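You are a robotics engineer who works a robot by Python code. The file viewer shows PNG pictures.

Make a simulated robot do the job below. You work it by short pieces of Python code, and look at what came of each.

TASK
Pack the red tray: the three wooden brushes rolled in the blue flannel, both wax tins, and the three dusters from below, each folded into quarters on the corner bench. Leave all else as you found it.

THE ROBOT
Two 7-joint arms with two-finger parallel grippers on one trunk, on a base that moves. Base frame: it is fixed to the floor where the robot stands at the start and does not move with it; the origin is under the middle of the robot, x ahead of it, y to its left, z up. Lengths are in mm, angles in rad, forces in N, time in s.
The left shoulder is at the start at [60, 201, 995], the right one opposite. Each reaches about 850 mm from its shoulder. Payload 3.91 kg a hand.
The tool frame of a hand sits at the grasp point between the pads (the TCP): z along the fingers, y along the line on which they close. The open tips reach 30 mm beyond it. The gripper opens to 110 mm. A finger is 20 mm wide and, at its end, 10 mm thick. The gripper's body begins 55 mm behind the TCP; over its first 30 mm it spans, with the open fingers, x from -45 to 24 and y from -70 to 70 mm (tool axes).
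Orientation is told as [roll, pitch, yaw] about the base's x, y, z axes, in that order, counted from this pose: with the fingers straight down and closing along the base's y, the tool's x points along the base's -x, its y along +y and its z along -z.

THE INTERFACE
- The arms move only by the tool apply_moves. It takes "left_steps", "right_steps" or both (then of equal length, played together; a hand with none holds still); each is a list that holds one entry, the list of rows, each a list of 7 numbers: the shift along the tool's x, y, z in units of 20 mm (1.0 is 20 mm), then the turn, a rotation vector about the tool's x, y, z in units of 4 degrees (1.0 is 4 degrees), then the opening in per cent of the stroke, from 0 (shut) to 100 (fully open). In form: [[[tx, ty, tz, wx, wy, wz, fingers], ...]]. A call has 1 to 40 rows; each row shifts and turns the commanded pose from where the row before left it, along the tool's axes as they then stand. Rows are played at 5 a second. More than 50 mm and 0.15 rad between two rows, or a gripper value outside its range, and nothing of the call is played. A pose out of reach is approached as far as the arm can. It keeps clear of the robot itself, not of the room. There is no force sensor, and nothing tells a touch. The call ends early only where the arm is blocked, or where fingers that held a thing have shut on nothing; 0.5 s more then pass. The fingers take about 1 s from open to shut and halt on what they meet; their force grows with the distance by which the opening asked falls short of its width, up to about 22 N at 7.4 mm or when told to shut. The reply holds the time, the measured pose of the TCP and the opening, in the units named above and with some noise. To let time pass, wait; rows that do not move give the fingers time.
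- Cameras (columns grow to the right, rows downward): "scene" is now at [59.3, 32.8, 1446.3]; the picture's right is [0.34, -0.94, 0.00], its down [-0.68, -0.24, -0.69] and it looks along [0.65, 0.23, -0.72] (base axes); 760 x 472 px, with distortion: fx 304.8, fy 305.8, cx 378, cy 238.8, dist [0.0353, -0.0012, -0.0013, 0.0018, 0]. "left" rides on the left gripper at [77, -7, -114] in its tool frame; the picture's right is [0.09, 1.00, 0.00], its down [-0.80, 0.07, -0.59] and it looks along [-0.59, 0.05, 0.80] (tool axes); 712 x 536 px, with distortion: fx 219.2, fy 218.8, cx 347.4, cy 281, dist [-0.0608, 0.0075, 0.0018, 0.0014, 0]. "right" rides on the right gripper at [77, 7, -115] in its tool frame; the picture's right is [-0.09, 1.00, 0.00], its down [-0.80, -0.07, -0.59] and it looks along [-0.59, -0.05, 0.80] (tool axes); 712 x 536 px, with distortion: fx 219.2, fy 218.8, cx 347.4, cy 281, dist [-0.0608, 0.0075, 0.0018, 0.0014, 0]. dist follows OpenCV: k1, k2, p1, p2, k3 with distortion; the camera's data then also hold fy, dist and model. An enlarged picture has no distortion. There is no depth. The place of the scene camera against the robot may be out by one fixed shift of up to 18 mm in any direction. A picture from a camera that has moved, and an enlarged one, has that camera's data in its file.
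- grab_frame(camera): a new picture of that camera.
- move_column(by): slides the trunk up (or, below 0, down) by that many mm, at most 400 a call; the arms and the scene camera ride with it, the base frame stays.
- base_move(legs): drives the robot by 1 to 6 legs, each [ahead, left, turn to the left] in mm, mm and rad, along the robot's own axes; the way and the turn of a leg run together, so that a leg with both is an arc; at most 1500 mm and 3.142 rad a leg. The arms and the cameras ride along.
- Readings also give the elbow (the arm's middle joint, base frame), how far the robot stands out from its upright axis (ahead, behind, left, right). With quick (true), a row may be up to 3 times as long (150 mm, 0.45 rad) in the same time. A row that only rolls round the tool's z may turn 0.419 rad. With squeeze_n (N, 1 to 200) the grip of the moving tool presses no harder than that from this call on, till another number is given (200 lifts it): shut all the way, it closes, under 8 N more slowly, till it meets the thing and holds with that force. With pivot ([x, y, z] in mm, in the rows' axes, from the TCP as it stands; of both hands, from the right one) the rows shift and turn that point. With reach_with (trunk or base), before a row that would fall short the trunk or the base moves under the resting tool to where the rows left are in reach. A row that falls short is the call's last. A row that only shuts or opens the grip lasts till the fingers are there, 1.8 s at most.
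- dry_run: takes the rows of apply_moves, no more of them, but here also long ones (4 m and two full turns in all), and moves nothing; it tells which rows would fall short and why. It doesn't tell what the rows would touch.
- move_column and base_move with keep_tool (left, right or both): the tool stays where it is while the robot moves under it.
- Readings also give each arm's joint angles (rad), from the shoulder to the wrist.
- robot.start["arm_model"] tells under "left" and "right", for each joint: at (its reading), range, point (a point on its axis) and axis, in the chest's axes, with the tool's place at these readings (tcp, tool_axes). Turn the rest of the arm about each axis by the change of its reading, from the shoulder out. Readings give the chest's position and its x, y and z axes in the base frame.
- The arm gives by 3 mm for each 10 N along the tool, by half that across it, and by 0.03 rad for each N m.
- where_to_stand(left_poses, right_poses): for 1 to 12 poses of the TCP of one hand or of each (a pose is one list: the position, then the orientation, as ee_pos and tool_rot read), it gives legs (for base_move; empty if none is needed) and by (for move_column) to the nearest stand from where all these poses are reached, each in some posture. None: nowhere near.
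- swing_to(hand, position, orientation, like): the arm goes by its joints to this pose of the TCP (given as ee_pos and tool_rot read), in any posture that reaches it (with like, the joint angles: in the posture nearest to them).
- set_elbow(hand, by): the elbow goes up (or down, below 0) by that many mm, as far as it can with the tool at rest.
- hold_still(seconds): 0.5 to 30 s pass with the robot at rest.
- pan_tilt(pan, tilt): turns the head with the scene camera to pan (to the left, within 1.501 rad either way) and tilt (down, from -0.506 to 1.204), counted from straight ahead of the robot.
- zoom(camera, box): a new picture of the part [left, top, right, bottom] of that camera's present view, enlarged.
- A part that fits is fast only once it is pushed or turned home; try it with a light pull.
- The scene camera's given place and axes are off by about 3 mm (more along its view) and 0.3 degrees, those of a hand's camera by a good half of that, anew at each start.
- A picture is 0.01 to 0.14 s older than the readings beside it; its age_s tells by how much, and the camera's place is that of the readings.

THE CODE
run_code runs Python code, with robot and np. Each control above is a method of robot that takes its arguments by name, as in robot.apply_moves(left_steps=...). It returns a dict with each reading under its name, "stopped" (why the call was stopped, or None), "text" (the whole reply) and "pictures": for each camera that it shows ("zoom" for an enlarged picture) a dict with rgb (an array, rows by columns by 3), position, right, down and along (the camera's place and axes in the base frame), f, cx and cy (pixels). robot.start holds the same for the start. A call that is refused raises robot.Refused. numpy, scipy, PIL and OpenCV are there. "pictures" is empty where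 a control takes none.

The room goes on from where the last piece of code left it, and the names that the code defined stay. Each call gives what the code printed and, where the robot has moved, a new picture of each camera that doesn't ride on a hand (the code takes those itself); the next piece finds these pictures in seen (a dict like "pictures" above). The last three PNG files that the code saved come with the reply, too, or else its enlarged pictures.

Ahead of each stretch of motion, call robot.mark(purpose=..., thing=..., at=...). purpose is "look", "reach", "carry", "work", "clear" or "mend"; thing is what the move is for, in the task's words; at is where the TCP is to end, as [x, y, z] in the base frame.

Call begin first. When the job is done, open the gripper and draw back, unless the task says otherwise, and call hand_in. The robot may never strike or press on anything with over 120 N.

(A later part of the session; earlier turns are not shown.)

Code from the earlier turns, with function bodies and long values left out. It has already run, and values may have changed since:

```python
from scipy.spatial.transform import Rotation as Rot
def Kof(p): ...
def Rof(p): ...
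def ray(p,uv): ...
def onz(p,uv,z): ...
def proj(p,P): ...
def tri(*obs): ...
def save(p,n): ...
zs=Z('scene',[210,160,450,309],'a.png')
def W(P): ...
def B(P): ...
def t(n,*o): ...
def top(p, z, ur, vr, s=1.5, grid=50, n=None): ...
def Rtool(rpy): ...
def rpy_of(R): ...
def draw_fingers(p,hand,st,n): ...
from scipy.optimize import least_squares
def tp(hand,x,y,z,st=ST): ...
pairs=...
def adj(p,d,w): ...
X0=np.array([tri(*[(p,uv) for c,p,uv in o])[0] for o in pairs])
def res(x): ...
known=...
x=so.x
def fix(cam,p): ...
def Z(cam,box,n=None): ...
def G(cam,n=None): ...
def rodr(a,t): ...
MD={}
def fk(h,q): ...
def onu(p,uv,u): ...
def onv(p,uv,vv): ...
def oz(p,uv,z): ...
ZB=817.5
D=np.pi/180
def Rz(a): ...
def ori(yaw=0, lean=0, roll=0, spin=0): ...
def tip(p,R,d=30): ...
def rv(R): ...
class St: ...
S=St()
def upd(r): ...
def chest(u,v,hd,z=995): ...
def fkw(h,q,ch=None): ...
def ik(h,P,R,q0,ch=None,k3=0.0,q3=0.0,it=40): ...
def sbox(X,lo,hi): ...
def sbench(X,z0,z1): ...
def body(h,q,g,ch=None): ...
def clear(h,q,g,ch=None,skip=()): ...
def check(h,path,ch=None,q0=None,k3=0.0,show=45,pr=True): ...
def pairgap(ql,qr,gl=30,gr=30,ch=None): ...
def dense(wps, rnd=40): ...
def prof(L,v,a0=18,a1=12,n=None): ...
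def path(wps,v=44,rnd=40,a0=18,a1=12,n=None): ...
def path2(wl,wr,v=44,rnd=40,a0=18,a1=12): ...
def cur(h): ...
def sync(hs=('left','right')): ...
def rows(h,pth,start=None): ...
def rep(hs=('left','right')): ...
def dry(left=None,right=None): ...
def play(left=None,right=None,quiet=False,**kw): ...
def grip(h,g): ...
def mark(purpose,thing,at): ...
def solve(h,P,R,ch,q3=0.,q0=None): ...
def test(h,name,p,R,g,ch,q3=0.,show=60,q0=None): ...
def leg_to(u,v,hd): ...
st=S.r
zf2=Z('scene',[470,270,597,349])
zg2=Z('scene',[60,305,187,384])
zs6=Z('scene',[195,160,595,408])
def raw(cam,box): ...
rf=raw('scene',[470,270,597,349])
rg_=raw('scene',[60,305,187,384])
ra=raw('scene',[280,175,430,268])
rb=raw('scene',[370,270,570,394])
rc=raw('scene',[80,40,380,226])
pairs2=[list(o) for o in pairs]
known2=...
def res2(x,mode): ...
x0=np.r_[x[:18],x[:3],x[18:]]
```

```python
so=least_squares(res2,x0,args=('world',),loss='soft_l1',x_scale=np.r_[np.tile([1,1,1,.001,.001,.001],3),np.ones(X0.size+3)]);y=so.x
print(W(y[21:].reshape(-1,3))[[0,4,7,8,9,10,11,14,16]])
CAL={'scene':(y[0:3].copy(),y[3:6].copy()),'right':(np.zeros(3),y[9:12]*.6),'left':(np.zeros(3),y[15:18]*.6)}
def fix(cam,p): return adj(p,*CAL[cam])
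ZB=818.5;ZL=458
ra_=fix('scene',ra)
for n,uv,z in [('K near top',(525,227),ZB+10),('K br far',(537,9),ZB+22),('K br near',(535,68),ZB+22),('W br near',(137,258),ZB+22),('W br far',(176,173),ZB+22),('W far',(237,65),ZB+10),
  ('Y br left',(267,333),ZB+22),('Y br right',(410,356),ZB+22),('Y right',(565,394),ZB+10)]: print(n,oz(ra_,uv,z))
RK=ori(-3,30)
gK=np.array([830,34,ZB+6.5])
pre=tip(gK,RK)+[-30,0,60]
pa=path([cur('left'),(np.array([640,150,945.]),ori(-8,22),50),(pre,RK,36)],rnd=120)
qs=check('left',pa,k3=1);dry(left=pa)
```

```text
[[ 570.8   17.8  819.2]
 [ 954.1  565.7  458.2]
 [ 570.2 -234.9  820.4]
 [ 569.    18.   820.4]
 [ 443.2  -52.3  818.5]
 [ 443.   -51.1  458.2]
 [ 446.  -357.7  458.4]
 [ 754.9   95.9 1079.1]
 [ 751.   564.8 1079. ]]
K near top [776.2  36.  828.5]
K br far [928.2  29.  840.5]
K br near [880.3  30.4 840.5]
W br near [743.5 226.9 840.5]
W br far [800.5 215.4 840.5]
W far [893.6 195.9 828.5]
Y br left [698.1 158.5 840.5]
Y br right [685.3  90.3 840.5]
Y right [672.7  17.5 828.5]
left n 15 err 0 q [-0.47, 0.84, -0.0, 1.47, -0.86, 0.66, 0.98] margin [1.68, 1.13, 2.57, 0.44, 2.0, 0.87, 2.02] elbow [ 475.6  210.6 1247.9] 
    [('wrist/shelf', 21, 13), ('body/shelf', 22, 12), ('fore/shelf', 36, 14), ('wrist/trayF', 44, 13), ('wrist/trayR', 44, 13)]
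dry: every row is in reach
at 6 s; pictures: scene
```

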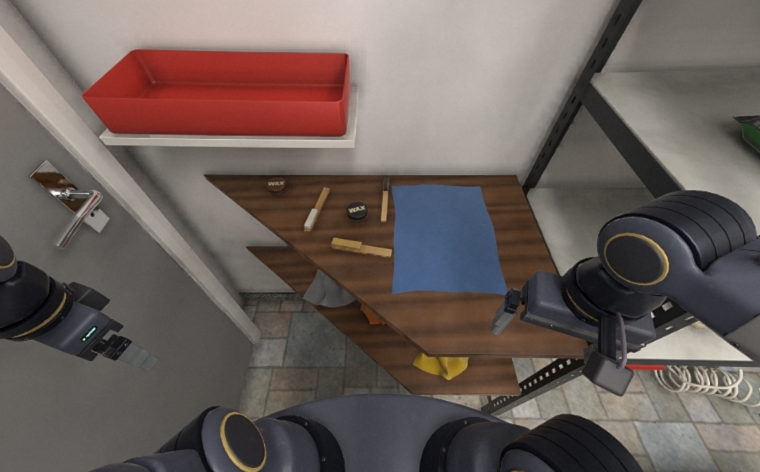

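```python
RK=ori(-2.7,34)
gK=np.array([830,33.3,ZB+7.2])
pre=tip(gK,RK)+[-35,0,42]
pa=path([cur('left'),(np.array([620,130,935.]),ori(-6,25),50),(pre,RK,30)],rnd=120)
qs=check('left',pa,k3=1)
mark('reach','wooden brush (black bristles)',tip(gK,RK))
play(left=pa)
L1=G('left','a.png');zL1=Z('left',[230,150,470,330],'b.png')
```

```text
left n 15 err 0 q [-0.48, 0.84, 0.0, 1.56, -1.09, 0.58, 1.22] margin [1.68, 1.12, 2.57, 0.38, 1.77, 0.87, 1.78] elbow [ 476.9  208.5 1246.5] 
    [('wrist/shelf', 41, 14), ('fing/bench', 44, 14)]
  left at [778.   34.3 893.3] off [-0.2  0.3  0.7] rot off [-0.1  0.1  0.1] gap 31.2 q [-0.16, 0.9, 0.49, 1.57, -1.45, 0.84, 1.35] elbow [ 514.9  275.  1207. ]
  t 10.0 chest [195.7  38.9 995.1] hd 0.1 stopped None
at 10 s; pictures: scene, a.png, b.png
```

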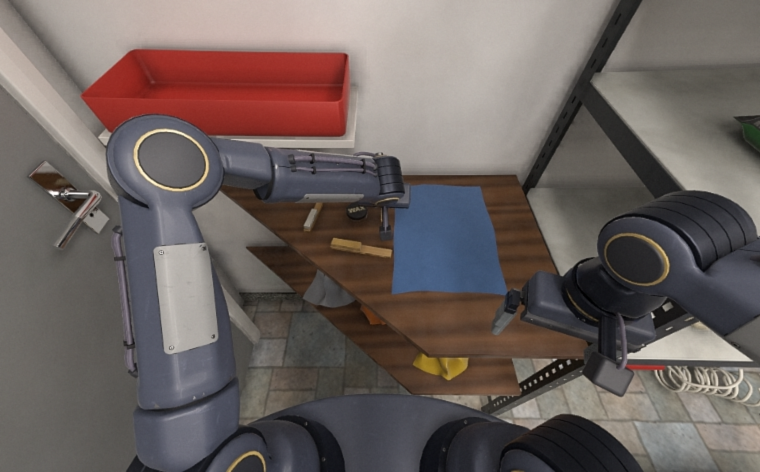

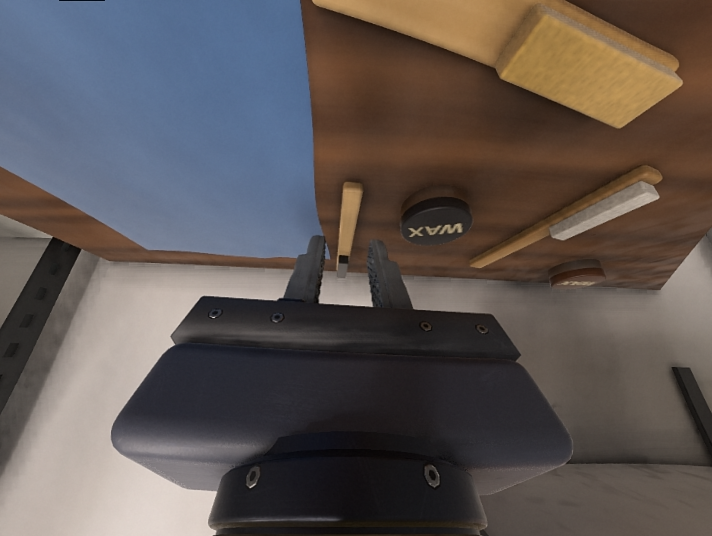

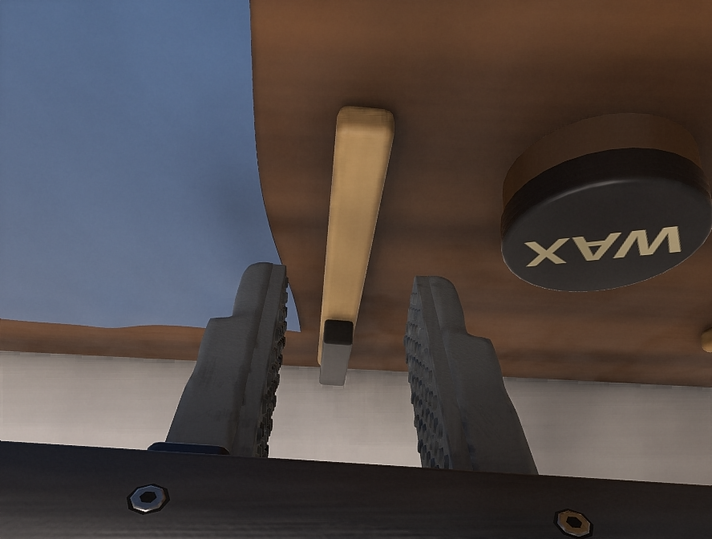

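```python
t('Y far-left',(ra_,(272,318)),(L1,(619,127.5)))
t('Y near-left',(ra_,(262,348)),(L1,(682,81)))
t('Y near-right',(ra_,(407,371)),(L1,(546,13)))
t('K near bottom',(ra_,(524,238)),(zL1,(365,107)))
t('wax',(ra_,(390,173)),(zL1,(603,248)))
t('K br near top',(ra_,(535,68)),(zL1,(338,344)))
t('fl corner',(ra_,(565,56)),(zL1,(300,333)))
print(oz(zL1,(360,200),ZB+10),oz(zL1,(343,315),ZB+10),oz(zL1,(365,107),ZB))
print(W(L1['position']))
```

```text
Y far-left [707.9 157.2 839.8] [0.3 0.3]
Y near-left [690.2 160.3 839.3] [0. 0.]
Y near-right [676.3  91.5 841.8] [0.5 0.5]
K near bottom [771.5  35.9 825.5] [0.5 0.5]
wax [799.  105.  843.7] [0.3 0.3]
K br near top [877.9  30.6 842.7] [0.2 0.2]
fl corner [905.7  13.  825.9] [0. 0.]
[804.6  35.8 828.5] [880.3  32.1 828.5] [778.8  35.5 818.5]
[649.5  34.1 945.1]
at 10 s; pictures: none, as the robot has not moved
```

```python
gK=np.array([830,34.3,ZB+7.6])
pa=path([cur('left'),(tip(gK,RK),RK,28)],v=30,a1=8)
play(left=pa+grip('left',28)[:0]+[(pa[-1][0],RK,0)])
zL=Z('left',[230,150,470,330],'b.png')
```

```text
left at [812.9  35.5 851.9] off [-0.4  0.4  0.9] rot off [-0.1  0.2  0.1] gap 14.1 q [-0.14, 1.02, 0.44, 1.45, -1.48, 0.79, 1.32] elbow [ 539.5  263.4 1175. ]
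  t 11.8 chest [195.7  38.9 995.1] hd 0.1 stopped None
at 12 s; pictures: scene, b.png
```

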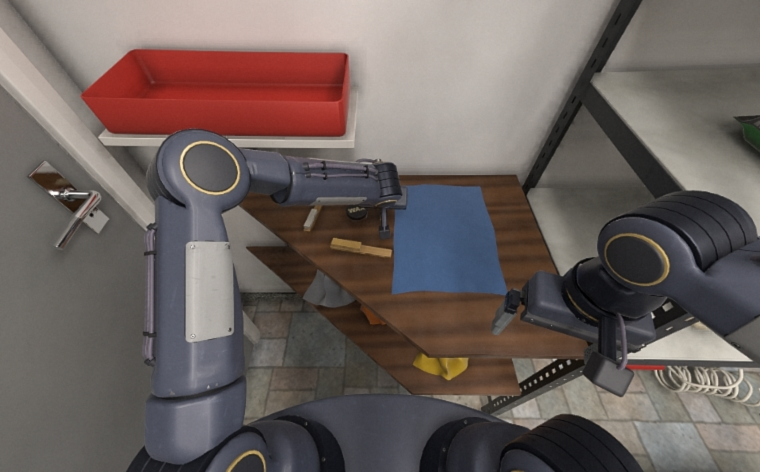

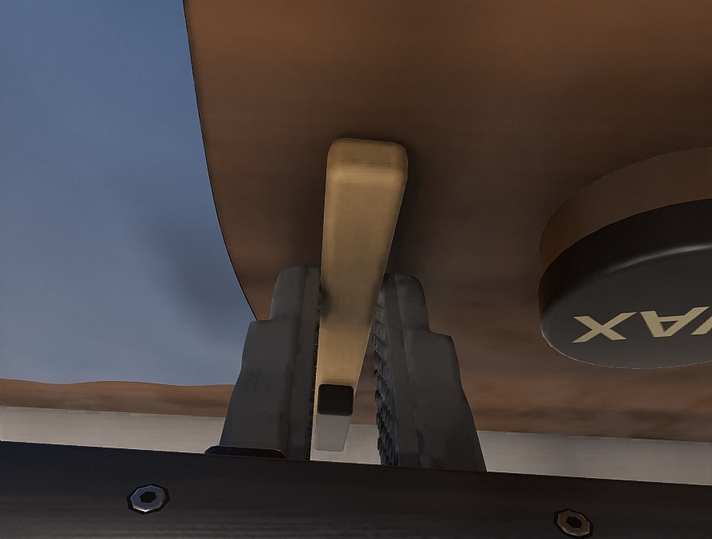

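```python
def check(h,path,ch=None,q0=None,k3=1.0,show=45,pr=True,q3=0.):
    q=S.q[h].copy() if q0 is None else q0.copy();worst={};qs=[];em=0
    for i,(P,R,g) in enumerate(path):
        q,e=ik(h,P,R,q,ch,k3,q3);qs.append(q);em=max(em,e)
        for k,d in clear(h,q,g,ch).items():
            if k not in worst or d<worst[k][0]:worst[k]=(d,i)
    qs=np.array(qs);rg=MD[h]['rg'];mg=np.minimum(qs-rg[:,0],rg[:,1]-qs).min(0)
    if pr: print(h,'n',len(path),'err %.0f'%em,'q',qs[-1].round(2).tolist(),'margin %.2f(j%d)'%(mg.min(),mg.argmin()+1),'minq6 %.2f'%np.abs(qs[:,5]).min(),'elbow',fkw(h,q,ch)[2][3],'\n   ',[(k[0]+'/'+k[1],round(d),i) for k,(d,i) in sorted(worst.items(),key=lambda a:a[1][0]) if d<show])
    return min(d for k,(d,i) in worst.items() if k[0]!='fing' and k[1] not in('bench','low')),em
def chk(h,pa,**kw):
    s=1 if h=='left' else -1
    a=check(h,pa,q3=0,**kw);b=check(h,pa,q3=.5*s,**kw);return min(a[0],b[0]),max(a[1],b[1])
RP=ori(-90,34)
pK=np.array([697,-113+23,ZB+7.6+2.0])
P0=cur('left')[0];P1=tip(pK,RP)
pa=path([cur('left'),(P0+[-15,-5,35],RK,0),(P1+[0,0,38],RP,0),(P1,RP,0)],rnd=45,a1=7)
c,e=chk('left',pa)
if c>12 and e<3:
    mark('carry','wooden brush (black bristles)',P1)
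    play(left=pa)
    zL=Z('left',[200,120,500,345],'b.png');zs=Z('scene',[380,175,520,300],'a.png')
```

```text
left n 17 err 0 q [-0.42, 0.97, 0.0, 1.45, 0.37, 0.66, -1.44] margin 1.06(j4) minq6 0.33 elbow [ 508.3  199.6 1214.5] 
    [('fing/bench', 4, 16), ('fore/shelf', 24, 12), ('wrist/shelf', 28, 12), ('fore/trayF', 41, 12), ('fore/trayR', 41, 12), ('wrist/trayF', 45, 12), ('wrist/trayR', 45, 12)]
left n 17 err 0 q [-0.11, 1.03, 0.5, 1.45, -0.33, 0.65, -0.96] margin 1.03(j2) minq6 0.50 elbow [ 542.7  270.2 1168.4] 
    [('fing/bench', 4, 16), ('fore/shelf', 24, 12), ('wrist/shelf', 28, 12), ('fore/trayF', 39, 13), ('fore/trayR', 39, 13), ('wrist/trayF', 45, 12), ('wrist/trayR', 45, 12)]
  left at [697.1 -72.8 853.1] off [0.1 0.4 0.1] rot off [0.  0.2 0.1] gap 14.1 q [0.16, 1.28, 1.04, 1.45, -1.03, 0.89, -0.53] elbow [ 572.2  325.1 1070. ]
  t 15.6 chest [195.8  38.9 995.2] hd 0.1 stopped None
at 16 s; pictures: scene, b.png, a.png
```

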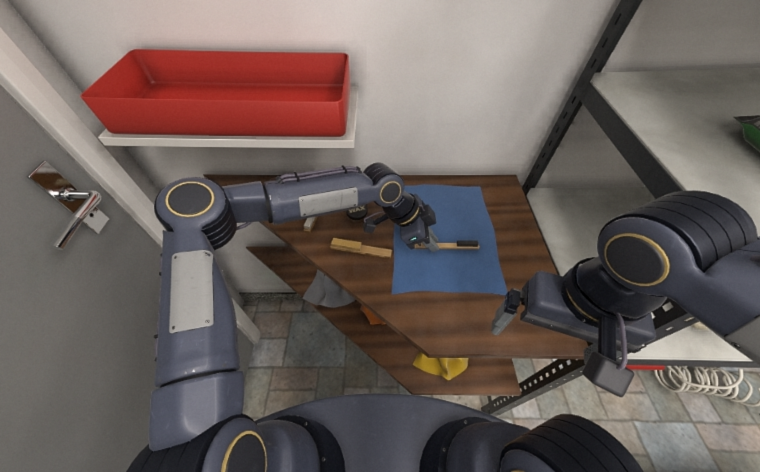

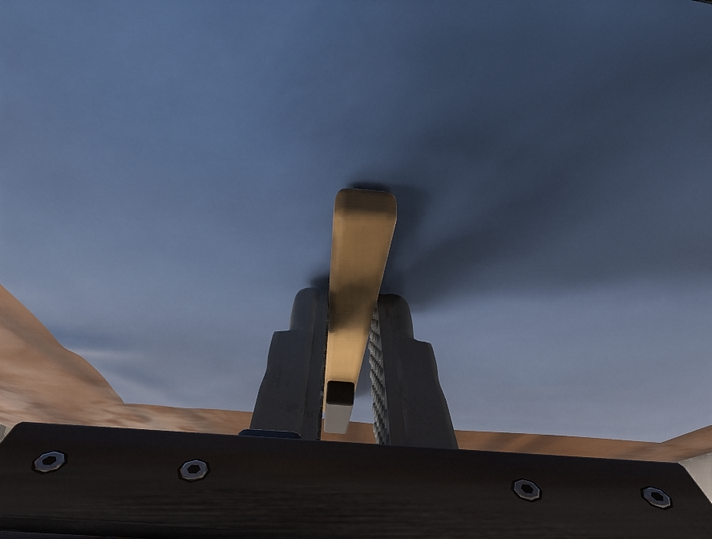

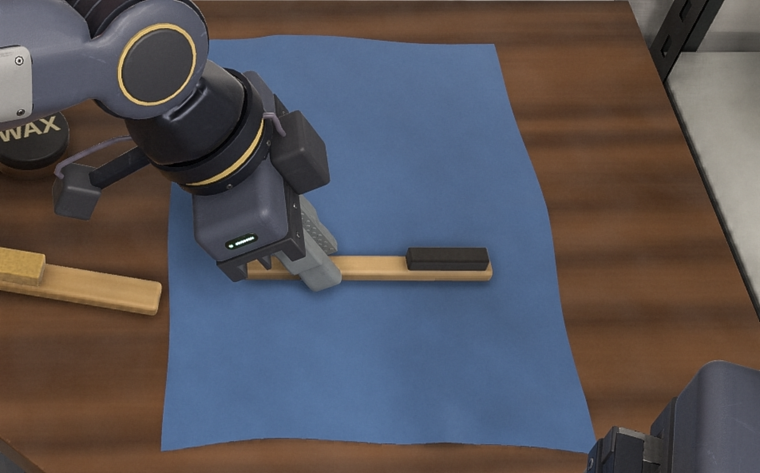

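```python
qa=np.array([0.639,-0.349,0.002,2.142,-0.309,1.154,-0.869]);Pa,Ra,_,_=fkw('left',qa)
pa1=path([(Pa,Ra,110),(np.array([620,130,935.]),ori(-6,25),50),(pre,RK,30)],rnd=120)
pa2=path([pa1[-1],(tip(gK,RK),RK,28)],v=30,a1=8)
pa3=pa
def simmn(h,q,pth,sub=4):
    out=[]
    for P,R,g in pth:
        P0,R0_,_,_=fkw(h,q)
        for k in range(1,sub+1):
            q,e=ik(h,P0+(P-P0)*k/sub,Rot.from_rotvec(rv(R@R0_.T)*k/sub).as_matrix()@R0_,q)
        out.append(q)
    return np.array(out)
o=simmn('left',qa,pa1);print(o[-1].round(2).tolist(),'true',[-0.16,0.9,0.49,1.57,-1.45,0.84,1.35])
qb=np.array([-0.16,0.9,0.49,1.57,-1.45,0.84,1.35]);o=simmn('left',qb,pa2);print(o[-1].round(2).tolist(),'true',[-0.14,1.02,0.44,1.45,-1.48,0.79,1.32])
qc=np.array([-0.14,1.02,0.44,1.45,-1.48,0.79,1.32]);o=simmn('left',qc,pa3);print(o[-1].round(2).tolist(),'true',S.q['left'].round(2).tolist())
for nm,pth,q0 in(('1',pa1,qa),('3',pa3,qc)):
  for q3 in(0,.5,1.0):
    q=q0.copy();l=[]
    for P,R,g in pth:
        for k in range(3):q,e=ik('left',P,R,q,None,1,q3)
        l.append(round(q[5],2))
    print(nm,q3,l)
```

```text
[-0.15, 0.9, 0.5, 1.57, -1.45, 0.84, 1.35] true [-0.16, 0.9, 0.49, 1.57, -1.45, 0.84, 1.35]
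[-0.14, 1.03, 0.45, 1.44, -1.5, 0.79, 1.32] true [-0.14, 1.02, 0.44, 1.45, -1.48, 0.79, 1.32]
[0.17, 1.28, 1.04, 1.45, -1.04, 0.89, -0.54] true [0.16, 1.28, 1.04, 1.45, -1.03, 0.89, -0.53]
1 0 [np.float64(1.14), np.float64(1.1), np.float64(1.03), np.float64(0.95), np.float64(0.86), np.float64(0.78), np.float64(0.7), np.float64(0.64), np.float64(0.6), np.float64(0.58), np.float64(0.57), np.float64(0.56), np.float64(0.57), np.float64(0.57), np.float64(0.58)]
1 0.5 [np.float64(1.09), np.float64(1.04), np.float64(0.98), np.float64(0.9), np.float64(0.83), np.float64(0.76), np.float64(0.72), np.float64(0.71), np.float64(0.72), np.float64(0.74), np.float64(0.78), np.float64(0.81), np.float64(0.83), np.float64(0.84), np.float64(0.85)]
1 1.0 [np.float64(1.27), np.float64(1.23), np.float64(1.15), np.float64(1.05), np.float64(1.33), np.float64(1.49), np.float64(1.44), np.float64(1.34), np.float64(1.23), np.float64(1.12), np.float64(1.02), np.float64(0.92), np.float64(0.84), np.float64(0.79), np.float64(0.76)]
3 0 [np.float64(0.55), np.float64(0.56), np.float64(0.48), np.float64(0.42), np.float64(0.37), np.float64(0.33), np.float64(0.33), np.float64(0.35), np.float64(0.39), np.float64(0.46), np.float64(0.53), np.float64(0.6), np.float64(0.67), np.float64(0.71), np.float64(0.69), np.float64(0.67), np.float64(0.66)]
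3 0.5 [np.float64(0.83), np.float64(0.82), np.float64(0.75), np.float64(0.68), np.float64(0.61), np.float64(0.56), np.float64(0.52), np.float64(0.5), np.float64(0.5), np.float64(0.52), np.float64(0.56), np.float64(0.62), np.float64(0.67), np.float64(0.7), np.float64(0.68), np.float64(0.66), np.float64(0.65)]
3 1.0 [np.float64(1.17), np.float64(1.16), np.float64(1.09), np.float64(1.03), np.float64(0.96), np.float64(0.9), np.float64(0.85), np.float64(0.82), np.float64(0.8), np.float64(0.79), np.float64(0.81), np.float64(0.84), np.float64(0.87), np.float64(0.89), np.float64(0.88), np.float64(0.87), np.float64(0.86)]
at 16 s; pictures: none, as the robot has not moved
```

```python
def sim(h,pth,ch=None,q0=None,sub=3):
    q=(S.q[h] if q0 is None else q0).copy();out=[];em=0
    for P,R,g in pth:
        P0,R0_,_,_=fkw(h,q,ch)
        for k in range(1,sub+1):
            q,e=ik(h,P0+(P-P0)*k/sub,Rot.from_rotvec(rv(R@R0_.T)*k/sub).as_matrix()@R0_,q,ch)
        out.append(q);em=max(em,e)
    return np.array(out),em
def chk(h,pth,ch=None,q0=None,show=45,pr=True):
    qs,em=sim(h,pth,ch,q0);worst={}
    for i,(q,(P,R,g)) in enumerate(zip(qs,pth)):
        for k,d in clear(h,q,g,ch).items():
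            if k not in worst or d<worst[k][0]:worst[k]=(d,i)
    rg=MD[h]['rg'];mg=np.minimum(qs-rg[:,0],rg[:,1]-qs).min(0);dq=np.abs(np.diff(qs,axis=0)).max() if len(qs)>1 else 0
    if pr: print(h,'n',len(pth),'err %.0f'%em,'q',qs[-1].round(2).tolist(),'margin %.2f(j%d)'%(mg.min(),mg.argmin()+1),'minq6 %.2f'%np.abs(qs[:,5]).min(),'dq %.2f'%dq,'elbow',fkw(h,qs[-1],ch)[2][3],'\n   ',[(k[0]+'/'+k[1],round(d),i) for k,(d,i) in sorted(worst.items(),key=lambda a:a[1][0]) if d<show])
    S.qs=qs
    return min(d for k,(d,i) in worst.items() if k[0]!='fing'),em
def chk2(pl,pr_,ch=None,ql=None,qr=None):
    n=max(len(pl or[]),len(pr_ or[]))
    pl=list(pl or[cur('left')]);pr_=list(pr_ or[cur('right')]);pl+=[pl[-1]]*(n-len(pl));pr_+=[pr_[-1]]*(n-len(pr_))
    a=chk('left',pl,ch,ql);A=S.qs;b=chk('right',pr_,ch,qr);B_=S.qs;S.ql,S.qr=A[-1],B_[-1]
    g=min(pairgap(A[i],B_[i],pl[i][2],pr_[i][2],ch)+(i,) for i in range(n));print('   pair',g)
    return min(a[0],b[0],g[0]),max(a[1],b[1])
RY=ori(-100.7,-15)
gY=np.array([690.2,111.6,ZB+13.3])
P0=cur('left')[0];P1=tip(gY,RY)
pa=grip('left',26)+path([(P0,RP,26),(P0+[0,8,35],ori(-90,28),26),(P1+[0,-15,42],RY,36),(P1,RY,36)],rnd=35,a1=8)
c,e=chk('left',pa)
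if c>12 and e<3:
    mark('clear','wooden brush (black bristles)',P0+[0,8,35]);play(left=pa[:1],quiet=True)
    mark('reach','wooden brush (yellow bristles)',P1)
    play(left=pa[1:]+[(P1,RY,0)])
    zL=Z('left',[200,120,500,345],'b.png');zs=Z('scene',[380,175,520,300],'a.png')
```

```text
left n 12 err 0 q [0.05, 1.02, 0.79, 1.53, -1.2, 1.46, -0.63] margin 0.48(j6) minq6 0.89 dq 0.11 elbow [ 542.   314.9 1155.5] 
    [('fing/bench', 4, 0), ('fore/shelf', 22, 1), ('wrist/shelf', 32, 1), ('cam/shelf', 32, 7), ('fore/trayF', 37, 2), ('fore/trayR', 37, 2)]
  left at [689.1 104.6 860.9] off [0.3 0.6 0.1] rot off [0.2 0.2 0. ] gap 20.9 q [0.05, 1.03, 0.8, 1.53, -1.2, 1.48, -0.63] elbow [ 542.7  316.2 1155. ]
  t 19.9 chest [195.7  39.  994.8] hd 0.1 stopped None
at 20 s; pictures: scene, b.png, a.png
```

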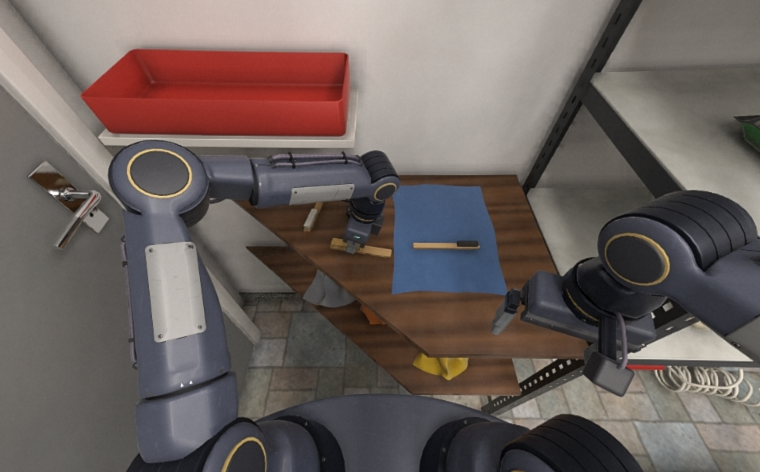

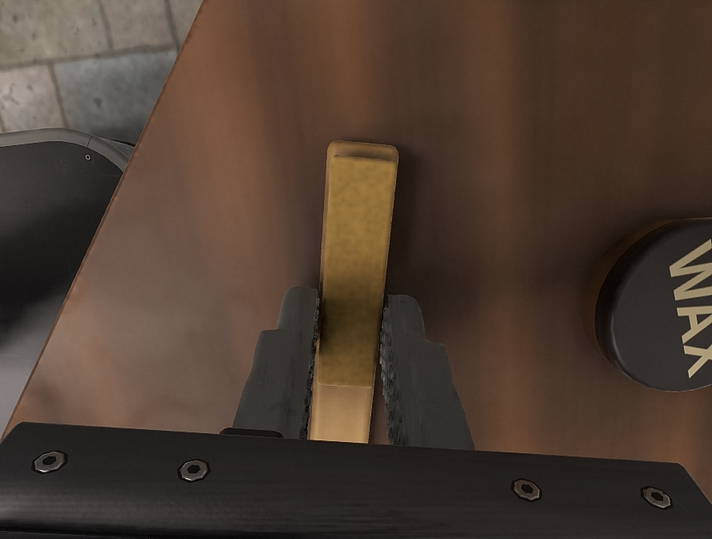

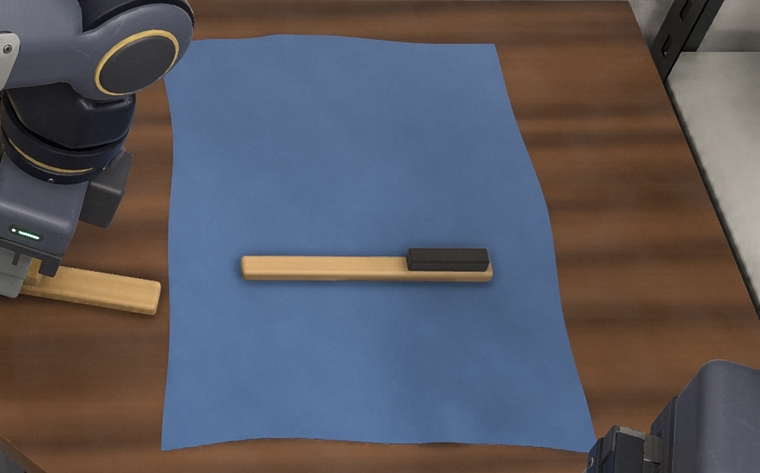

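```python
a=oz(zs,(245,264),ZB+12);b=oz(zs,(492,266),ZB+12);print(a,b,oz(zs,(300,281),ZB+2),oz(zs,(300,256),ZB+12))
RY2=ori(-90,-15)
pY=np.array([697-7.5-1.5-11,-113+20,ZB+13.3+2.5])
P0=cur('left')[0];P1=tip(pY,RY2)
pa=path([cur('left'),(P0+[0,-8,30],RY,0),(P1+[-3,5,30],RY2,0),(P1,RY2,0)],rnd=30,a1=6)
c,e=chk2(pa,None)
if c>12 and e<3:
    mark('carry','wooden brush (yellow bristles)',P1)
    play(left=pa)
    zL=Z('left',[200,120,500,345],'b.png');zs=Z('scene',[380,175,520,300],'a.png')
```

```text
[695.2 -37.2 830.5] [ 695.2 -194.2  830.5] [689.4 -73.  820.5] [701.9 -72.8 830.5]
left n 10 err 0 q [-0.45, 1.37, 0.77, 0.93, -1.12, 1.66, -0.41] margin 0.31(j6) minq6 1.50 dq 0.11 elbow [ 553.1  128.8 1106.7] 
    [('fing/bench', 13, 9), ('wrist/shelf', 34, 0), ('fore/shelf', 35, 0), ('cam/shelf', 38, 1)]
right n 10 err 0 q [-0.38, -0.41, 0.01, 2.26, -0.32, 1.44, 0.78] margin 0.40(j4) minq6 1.44 dq 0.00 elbow [ 130.3 -316.8 1269. ] 
    []
   pair (124, 'fore', 'body', 7)
  left at [ 677.2 -100.9  863.3] off [ 0.2 -0.1  0. ] rot off [ 0.1  0.1 -0.2] gap 20.9 q [-0.45, 1.37, 0.76, 0.93, -1.11, 1.66, -0.41] elbow [ 551.6  129.2 1109. ]
  t 22.4 chest [195.7  38.3 995.9] hd 0.1 stopped None
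at 22 s; pictures: scene, b.png, a.png
```

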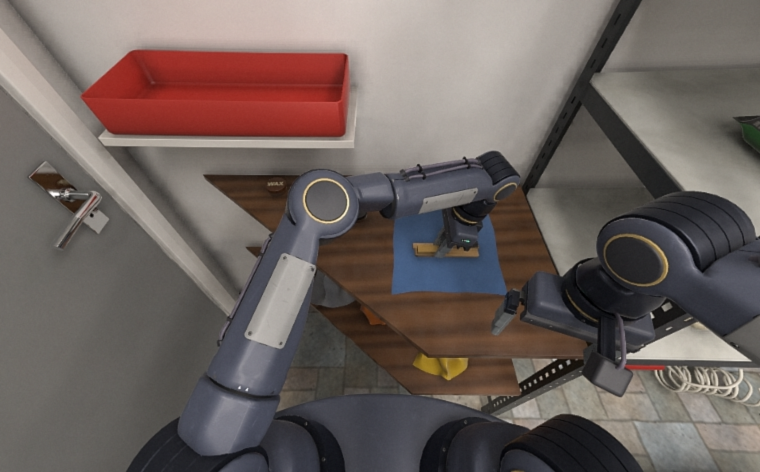

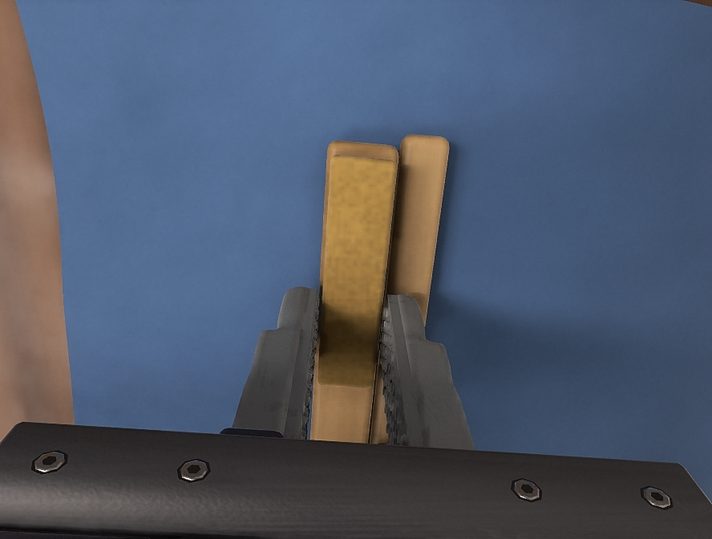

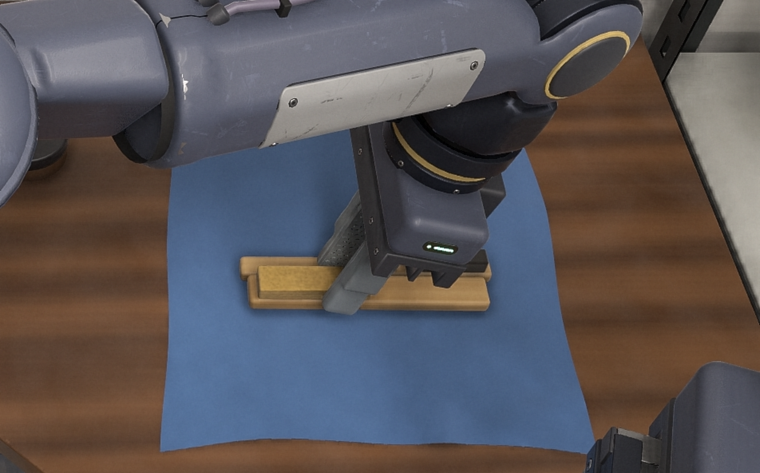

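```python
RWh=ori(-11.7,32)
gW=np.array([789,217.8,ZB+16.8])
P0=cur('left')[0];P1=tip(gW,RWh)
pa=grip('left',31)+path([(P0,RY2,31),(P0+[0,-4,36],RY2,31),(np.array([690,100,897.]),ori(-45,15),34),(P1+[-25,5,32],RWh,34),(P1,RWh,34)],rnd=60,a1=8)
c,e=chk('left',pa)
q1=S.qs[-1]
RP=ori(-90,32);pW=np.array([702.5+1.5+9,-115+27.6,ZB+16.8+2.5]);P2=tip(pW,RP)
pb=path([(P1,RWh,0),(P1+[-18,0,30],RWh,0),(np.array([700,60,895.]),ori(-50,34),0),(P2+[2,0,32],RP,0),(P2,RP,0)],rnd=60,a1=6)
c2,e2=chk('left',pb,q0=q1)
if c>12 and e<3 and c2>10:
    mark('clear','wooden brush (yellow bristles)',P0+[0,-4,36]);play(left=pa[:1],quiet=True)
    mark('reach','wooden brush (white bristles)',P1)
    play(left=pa[1:]+[(P1,RWh,0)])
    zL=Z('left',[200,120,500,345],'b.png');zs=Z('scene',[380,175,520,300],'a.png')
```

```text
left n 18 err 0 q [0.42, 0.75, 0.62, 1.76, -1.41, 0.57, 0.84] margin 0.32(j6) minq6 0.57 dq 0.16 elbow [ 462.4  412.8 1197.8] 
    [('fing/bench', 11, 17), ('wrist/shelf', 34, 17), ('fore/shelf', 34, 17), ('body/shelf', 41, 8)]
left n 16 err 0 q [0.14, 1.29, 1.06, 1.37, -1.04, 0.98, -0.56] margin 0.77(j2) minq6 0.57 dq 0.17 elbow [ 574.9  315.  1069.5] 
    [('fore/shelf', 7, 13), ('fing/bench', 14, 15), ('wrist/shelf', 15, 11), ('fore/trayF', 21, 12), ('fore/trayR', 21, 12), ('wrist/trayF', 30, 10), ('wrist/trayR', 30, 10)]
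at 22 s; pictures: none, as the robot has not moved
```

```python
RP=Rot.from_euler('y',-7*D).as_matrix()@ori(-90,32);print(RP[:,2].round(2).tolist())
pW=np.array([702.5+1.5+9-1,-115+27.6,ZB+16.8+3.2]);P2=tip(pW,RP)
pb=path([(P1,RWh,0),(P1+[-22,0,28],RWh,0),(np.array([685,60,893.]),ori(-50,36),0),(P2+[1,0,30],RP,0),(P2,RP,0)],rnd=60,a1=6)
c2,e2=chk('left',pb,q0=q1)
if c>12 and e<3 and c2>15:
    mark('clear','wooden brush (yellow bristles)',P0+[0,-4,36]);play(left=pa[:1],quiet=True)
    mark('reach','wooden brush (white bristles)',P1)
    play(left=pa[1:]+[(P1,RWh,0)])
    zL=Z('left',[200,120,500,345],'b.png');zs=Z('scene',[380,175,520,300],'a.png')
```

```text
[0.1, -0.53, -0.84]
left n 16 err 0 q [0.15, 1.23, 1.02, 1.48, -1.14, 0.85, -0.49] margin 0.72(j4) minq6 0.52 dq 0.17 elbow [ 569.1  321.3 1086.1] 
    [('fing/bench', 14, 15), ('fore/shelf', 29, 13), ('wrist/shelf', 36, 11), ('fore/trayF', 42, 12), ('fore/trayR', 42, 12)]
  left at [773.3 222.2 860.5] off [-0.1  1.2 -0.2] rot off [-0.1  0.2 -0. ] gap 0.0 q [0.44, 0.75, 0.65, 1.76, -1.42, 0.59, 0.83] elbow [ 461.4  418.1 1195. ]
  t 27.6 chest [195.4  39.5 995. ] hd 0.1 stopped None
at 28 s; pictures: scene, b.png, a.png
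```

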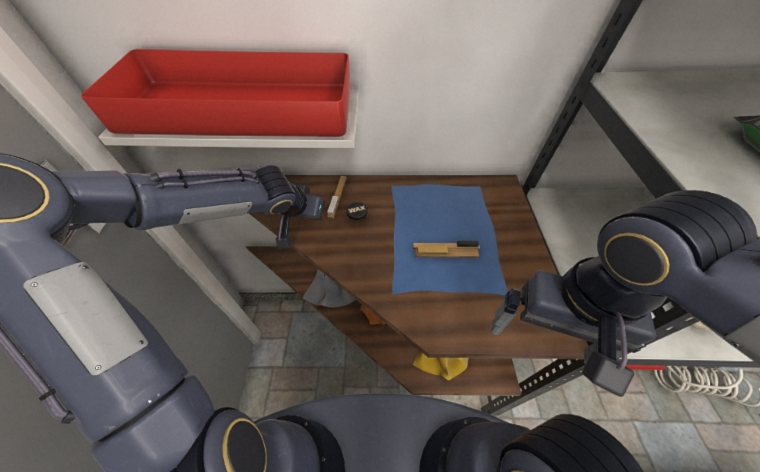

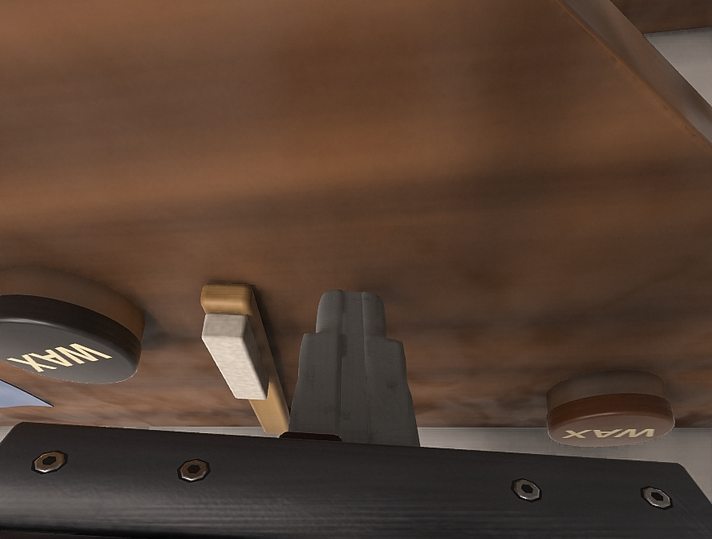

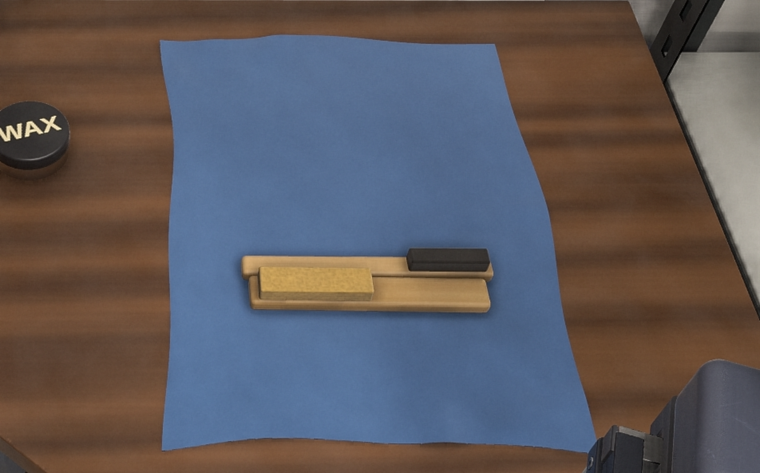

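```python
zw=Z('scene',[270,165,397,244],'a.png')
top(zw,ZB+10,(700,960),(50,350),3,n='c.png')
print(S.r['text'])
for p in pa: print(p[0],p[0]+p[1][:,2]*30,p[2])
```

```text
clock: 27.6
left_ee_pos: [659.6, 460.8, 860.5]
left_tool_rot: [-0.003, -0.555, 0.127]
left_finger_gap: 0.0
left_joint angles: [0.438, 0.749, 0.649, 1.759, -1.415, 0.586, 0.833]
left_elbow: [301.0, 545.0, 1195.0]
right_ee_pos: [445.5, -37.4, 1023.2]
right_tool_rot: [0.002, 0.0, 0.005]
right_finger_gap: 109.8
right_joint angles: [-0.375, -0.412, 0.009, 2.255, -0.323, 1.438, 0.775]
right_elbow: [224.0, -256.0, 1269.0]
left joints allow a turn about the tool's z of: [3.84, -4.189]
trunk travel left (down, up): [-439.0, 151.0]
robot x, y, heading: [172.9, 100.2, 0.332]
stands out: [600.0, 290.0, 460.0, 430.0]
chest position: [172.1, 100.7, 995.0]
chest axes: [[0.9452, 0.3265, -0.0012], [-0.3265, 0.9452, 0.0], [0.0011, 0.0004, 1.0]]
head pan, tilt: [0.0, 0.92]
[ 677.  -100.8  863.3] [677.  -93.  834.3] 31
[ 677.  -102.7  880.3] [677.  -94.9 851.3] 31.0
[677.7 -94.3 899. ] [677.7 -87.2 869.9] 31.15243840556472
[679.5 -65.7 898.8] [679.7 -60.7 869.3] 31.572156521853383
[681.3 -37.1 898.5] [681.9 -34.1 868.7] 31.991874638142047
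[683.1  -8.4 898.2] [684.4  -7.4 868.3] 32.41159275443071
[684.9  20.2 897.9] [687.1  19.3 868. ] 32.83131087071937
[686.8  48.9 897.6] [689.9  46.2 867.9] 33.251028987008034
[689.3  77.3 897.2] [693.8  73.1 867.8] 33.6707471032967
[695.1 104.6 896.7] [701.3  99.4 867.8] 34.0
[704.4 130.8 896. ] [712.5 125.3 867.6] 34.0
[716.1 156.2 895.1] [726.3 150.9 867.4] 34.0
[727.8 181.6 894.2] [740.1 176.8 867.3] 34.0
[738.5 204.7 893.5] [752.6 200.6 867.3] 34.0
[748.1 220.9 890.6] [763.3 217.5 865. ] 34.0
[759.5 223.8 878.6] [775.  220.5 853.1] 34.0
[768.8 222.  866.7] [784.3 218.7 841.3] 34.0
[773.4 221.  860.7] [789.  217.8 835.3] 34.0
at 28 s; pictures: a.png, c.png
```

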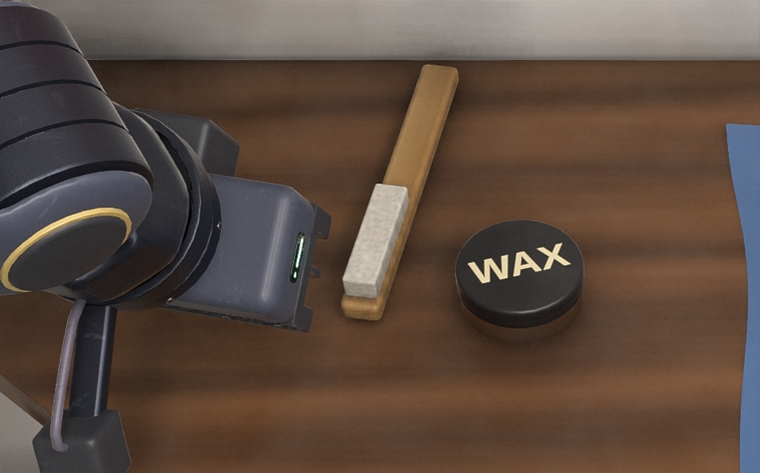

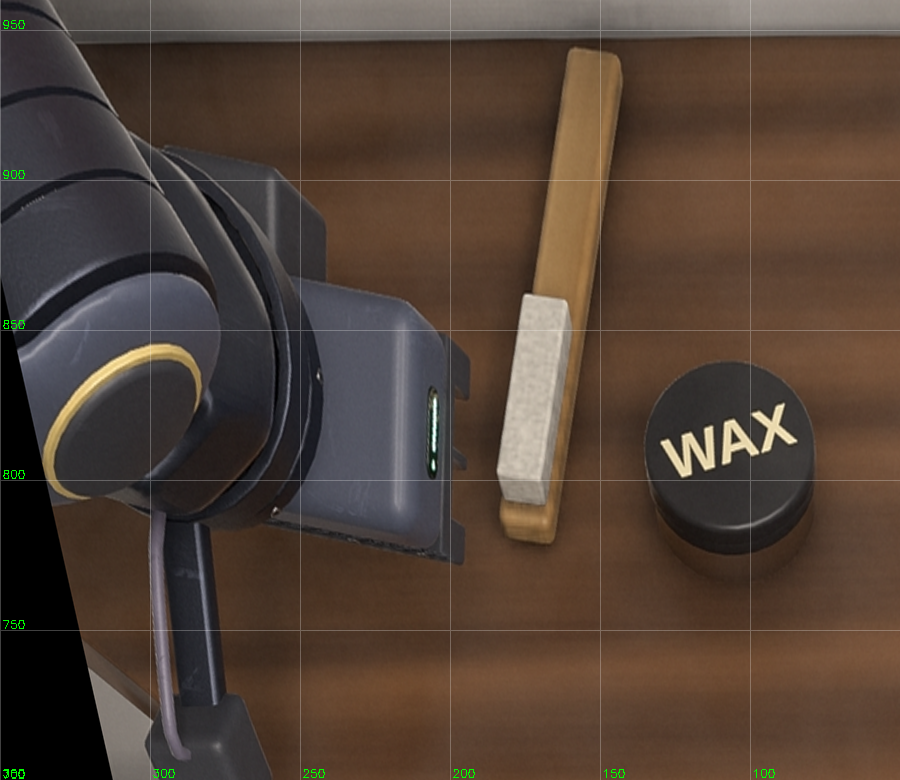

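```python
zL0=zL
t('W br near-left',(zw,(343,277)),(zL,(249,399)))
for n,uv,z in [('br near',(361,279),ZB+22),('br far',(391,186),ZB+22),('far',(441,67),ZB+10),('near bot',(361,319),ZB)]: print(n,oz(zw,uv,z))
RWh=ori(-7.9,38)
gW=np.array([828,167.6,ZB+3.5+6.2])
P0,Rc,_=cur('left');P1=tip(gW,RWh)
pa=path([(P0,Rc,0),(P0+[-8,0,28],Rc,12),(P1+[-28,4,33],RWh,32)],rnd=15,v=30,a1=8)
c,e=chk('left',pa)
if c>12:
    mark('mend','wooden brush (white bristles)',P1)
    play(left=pa)
    zL=Z('left',[200,120,500,345],'b.png')
```

```text
W br near-left [783.3 183.2 859.7] [8. 8.]
br near [791.7 173.4 840.5]
br far [848.2 165.7 840.5]
far [941.9 151.4 828.5]
near bot [788.  175.7 818.5]
left n 5 err 0 q [0.28, 0.74, 0.6, 1.78, -1.63, 0.61, 1.2] margin 0.87(j4) minq6 0.60 dq 0.16 elbow [ 472.9  385.4 1207.6] 
    [('fing/bench', 26, 0), ('wrist/shelf', 27, 1), ('fore/shelf', 36, 0)]
  left at [781.9 174.7 885.2] off [0.2 0.5 0.4] rot off [-0.2 -0.1 -0.1] gap 31.9 q [0.29, 0.74, 0.61, 1.79, -1.64, 0.61, 1.2] elbow [ 472.2  387.9 1208. ]
  t 29.5 chest [195.5  39.4 995.5] hd 0.1 stopped None
at 30 s; pictures: scene, b.png
```

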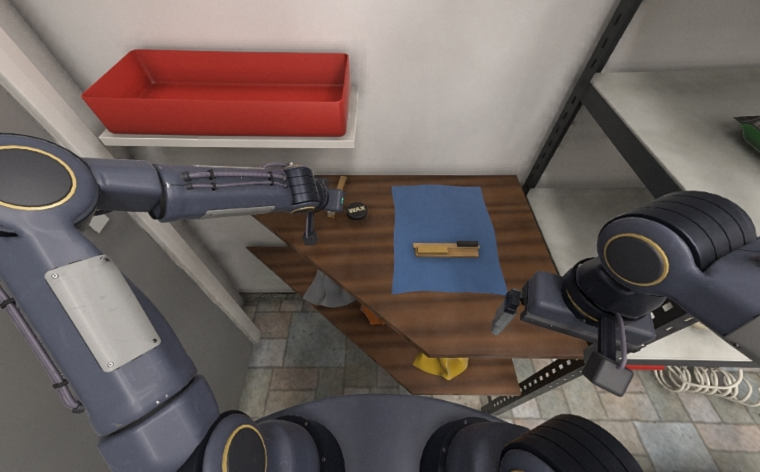

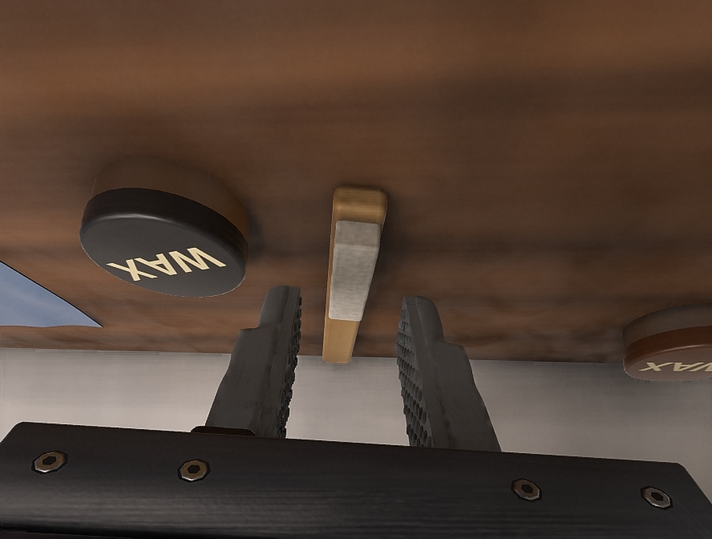

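```python
t('W br near-left',(zw,(343,277)),(zL,(378,246)));t('W br far-left',(zw,(375,184)),(zL,(360,321)))
print(oz(zL,(360,186),ZB),oz(zL,(337,363),ZB+10))
pa=path([cur('left'),(P1,RWh,32)],v=20,a0=12,a1=7)
chk('left',pa);play(left=pa)
zLa=Z('left',[200,120,500,345],'a.png')
play(left=grip('left',0))
zL=Z('left',[200,120,500,345],'b.png')
```

```text
W br near-left [793.9 181.2 838.7] [0.6 0.6]
W br far-left [847.2 172.3 842.4] [0.3 0.3]
[789.3 173.9 818.5] [947.2 151.1 828.5]
left n 4 err 0 q [0.26, 0.87, 0.57, 1.68, -1.71, 0.6, 1.21] margin 0.89(j4) minq6 0.60 dq 0.05 elbow [ 501.8  378.5 1178.9] 
    [('fing/bench', 4, 3), ('fore/shelf', 26, 3), ('wrist/shelf', 30, 3)]
  left at [809.5 169.9 852. ] off [-0.2 -0.2  0.2] rot off [-0.2 -0.1 -0.2] gap 31.9 q [0.26, 0.86, 0.56, 1.69, -1.71, 0.59, 1.22] elbow [ 500.9  379.1 1181. ]
  t 30.7 chest [195.6  39.3 995.5] hd 0.1 stopped None
  left at [809.4 169.8 852.2] off [-0.3 -0.4  0.4] rot off [-0.1  0.  -0.1] gap 16.7 q [0.26, 0.86, 0.56, 1.69, -1.7, 0.59, 1.22] elbow [ 500.9  379.1 1181. ]
  t 31.7 chest [195.6  39.3 995.5] hd 0.1 stopped None
at 32 s; pictures: scene, a.png, b.png
```

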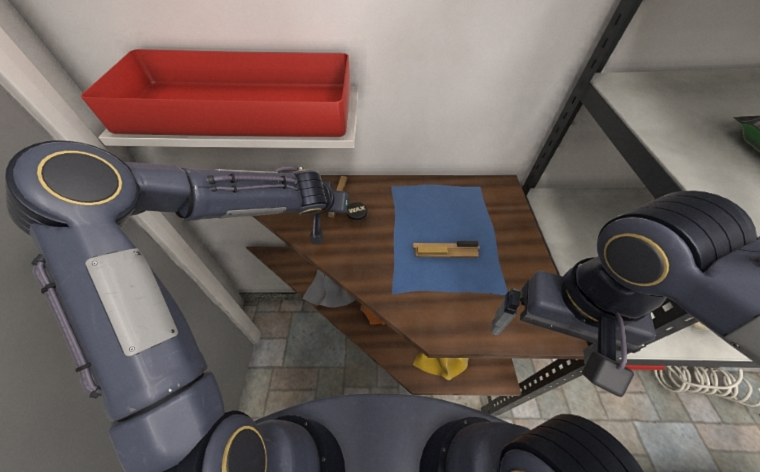

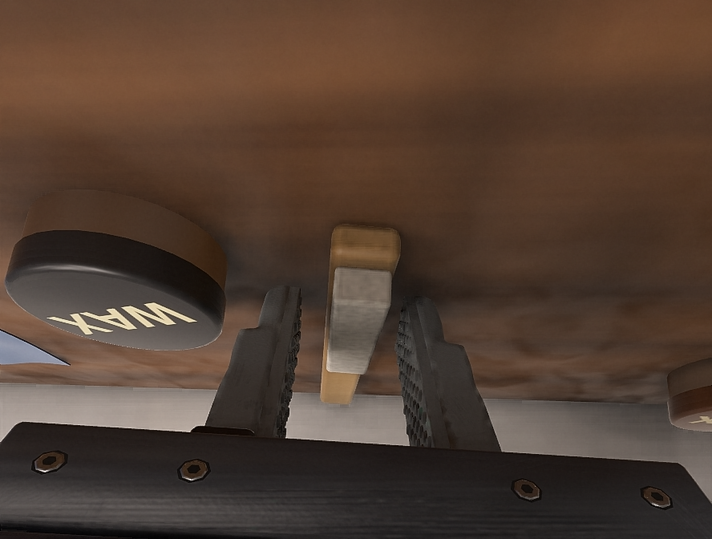

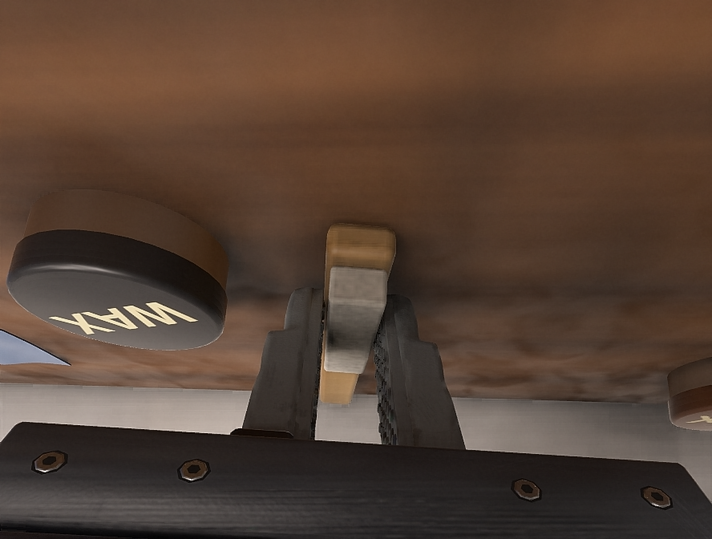

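```python
RP=Rot.from_euler('y',-7*D).as_matrix()@ori(-90,38)
pW=np.array([712.0,-115+39,ZB+20.5]);P2=tip(pW,RP);P1=cur('left')[0]
pb=path([(P1,RWh,0),(P1+[-28,2,36],RWh,0),(np.array([700,70,893.]),ori(-45,40),0),(P2+[1,0,26],RP,0)],rnd=60,a1=9)
pb+=path([pb[-1],(P2,RP,0)],a0=9,a1=6)
c2,e2=chk('left',pb)
if c2>15:
    mark('carry','wooden brush (white bristles)',P2)
    play(left=pb)
    zL=Z('left',[200,120,500,345],'b.png');zs=Z('scene',[380,175,520,300],'a.png')
```

```text
left n 18 err 0 q [0.25, 1.25, 1.07, 1.53, -1.12, 0.78, -0.57] margin 0.72(j4) minq6 0.42 dq 0.20 elbow [ 564.7  351.  1068. ] 
    [('fing/bench', 13, 17), ('fore/shelf', 15, 14), ('wrist/shelf', 19, 14), ('fore/trayF', 33, 14), ('fore/trayR', 33, 14), ('wrist/trayF', 37, 14), ('wrist/trayR', 37, 14)]
at 32 s; pictures: none, as the robot has not moved
```

```python
RP=Rot.from_euler('y',-9.5*D).as_matrix()@ori(-90,38)
pW=np.array([712.0,-115+39,ZB+20.7]);P2=tip(pW,RP);P1=cur('left')[0]
pb=path([(P1,RWh,0),(P1+[-28,2,36],RWh,0),(np.array([695,70,890.]),ori(-45,40),0),(P2+[1,0,22],RP,0)],rnd=60,a1=9)
pb+=path([pb[-1],(P2,RP,0)],a0=9,a1=6)
c2,e2=chk('left',pb)
if c2>15:
    mark('carry','wooden brush (white bristles)',P2)
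    play(left=pb)
    zL=Z('left',[200,120,500,345],'b.png');zs=Z('scene',[380,175,520,300],'a.png')
```

```text
left n 18 err 0 q [0.25, 1.23, 1.04, 1.56, -1.15, 0.74, -0.54] margin 0.70(j4) minq6 0.40 dq 0.20 elbow [ 562.6  352.2 1075. ] 
    [('fing/bench', 13, 17), ('fore/shelf', 22, 14), ('wrist/shelf', 26, 14), ('fore/trayF', 41, 14), ('fore/trayR', 41, 14)]
  left at [707.6 -58.  862.9] off [-0.5 -0.5  0.4] rot off [-0.2  0.   0.1] gap 16.7 q [0.25, 1.23, 1.04, 1.57, -1.16, 0.73, -0.53] elbow [ 562.  354. 1076.]
  t 35.9 chest [195.7  39.  995.6] hd 0.1 stopped None
at 36 s; pictures: scene, b.png, a.png
```

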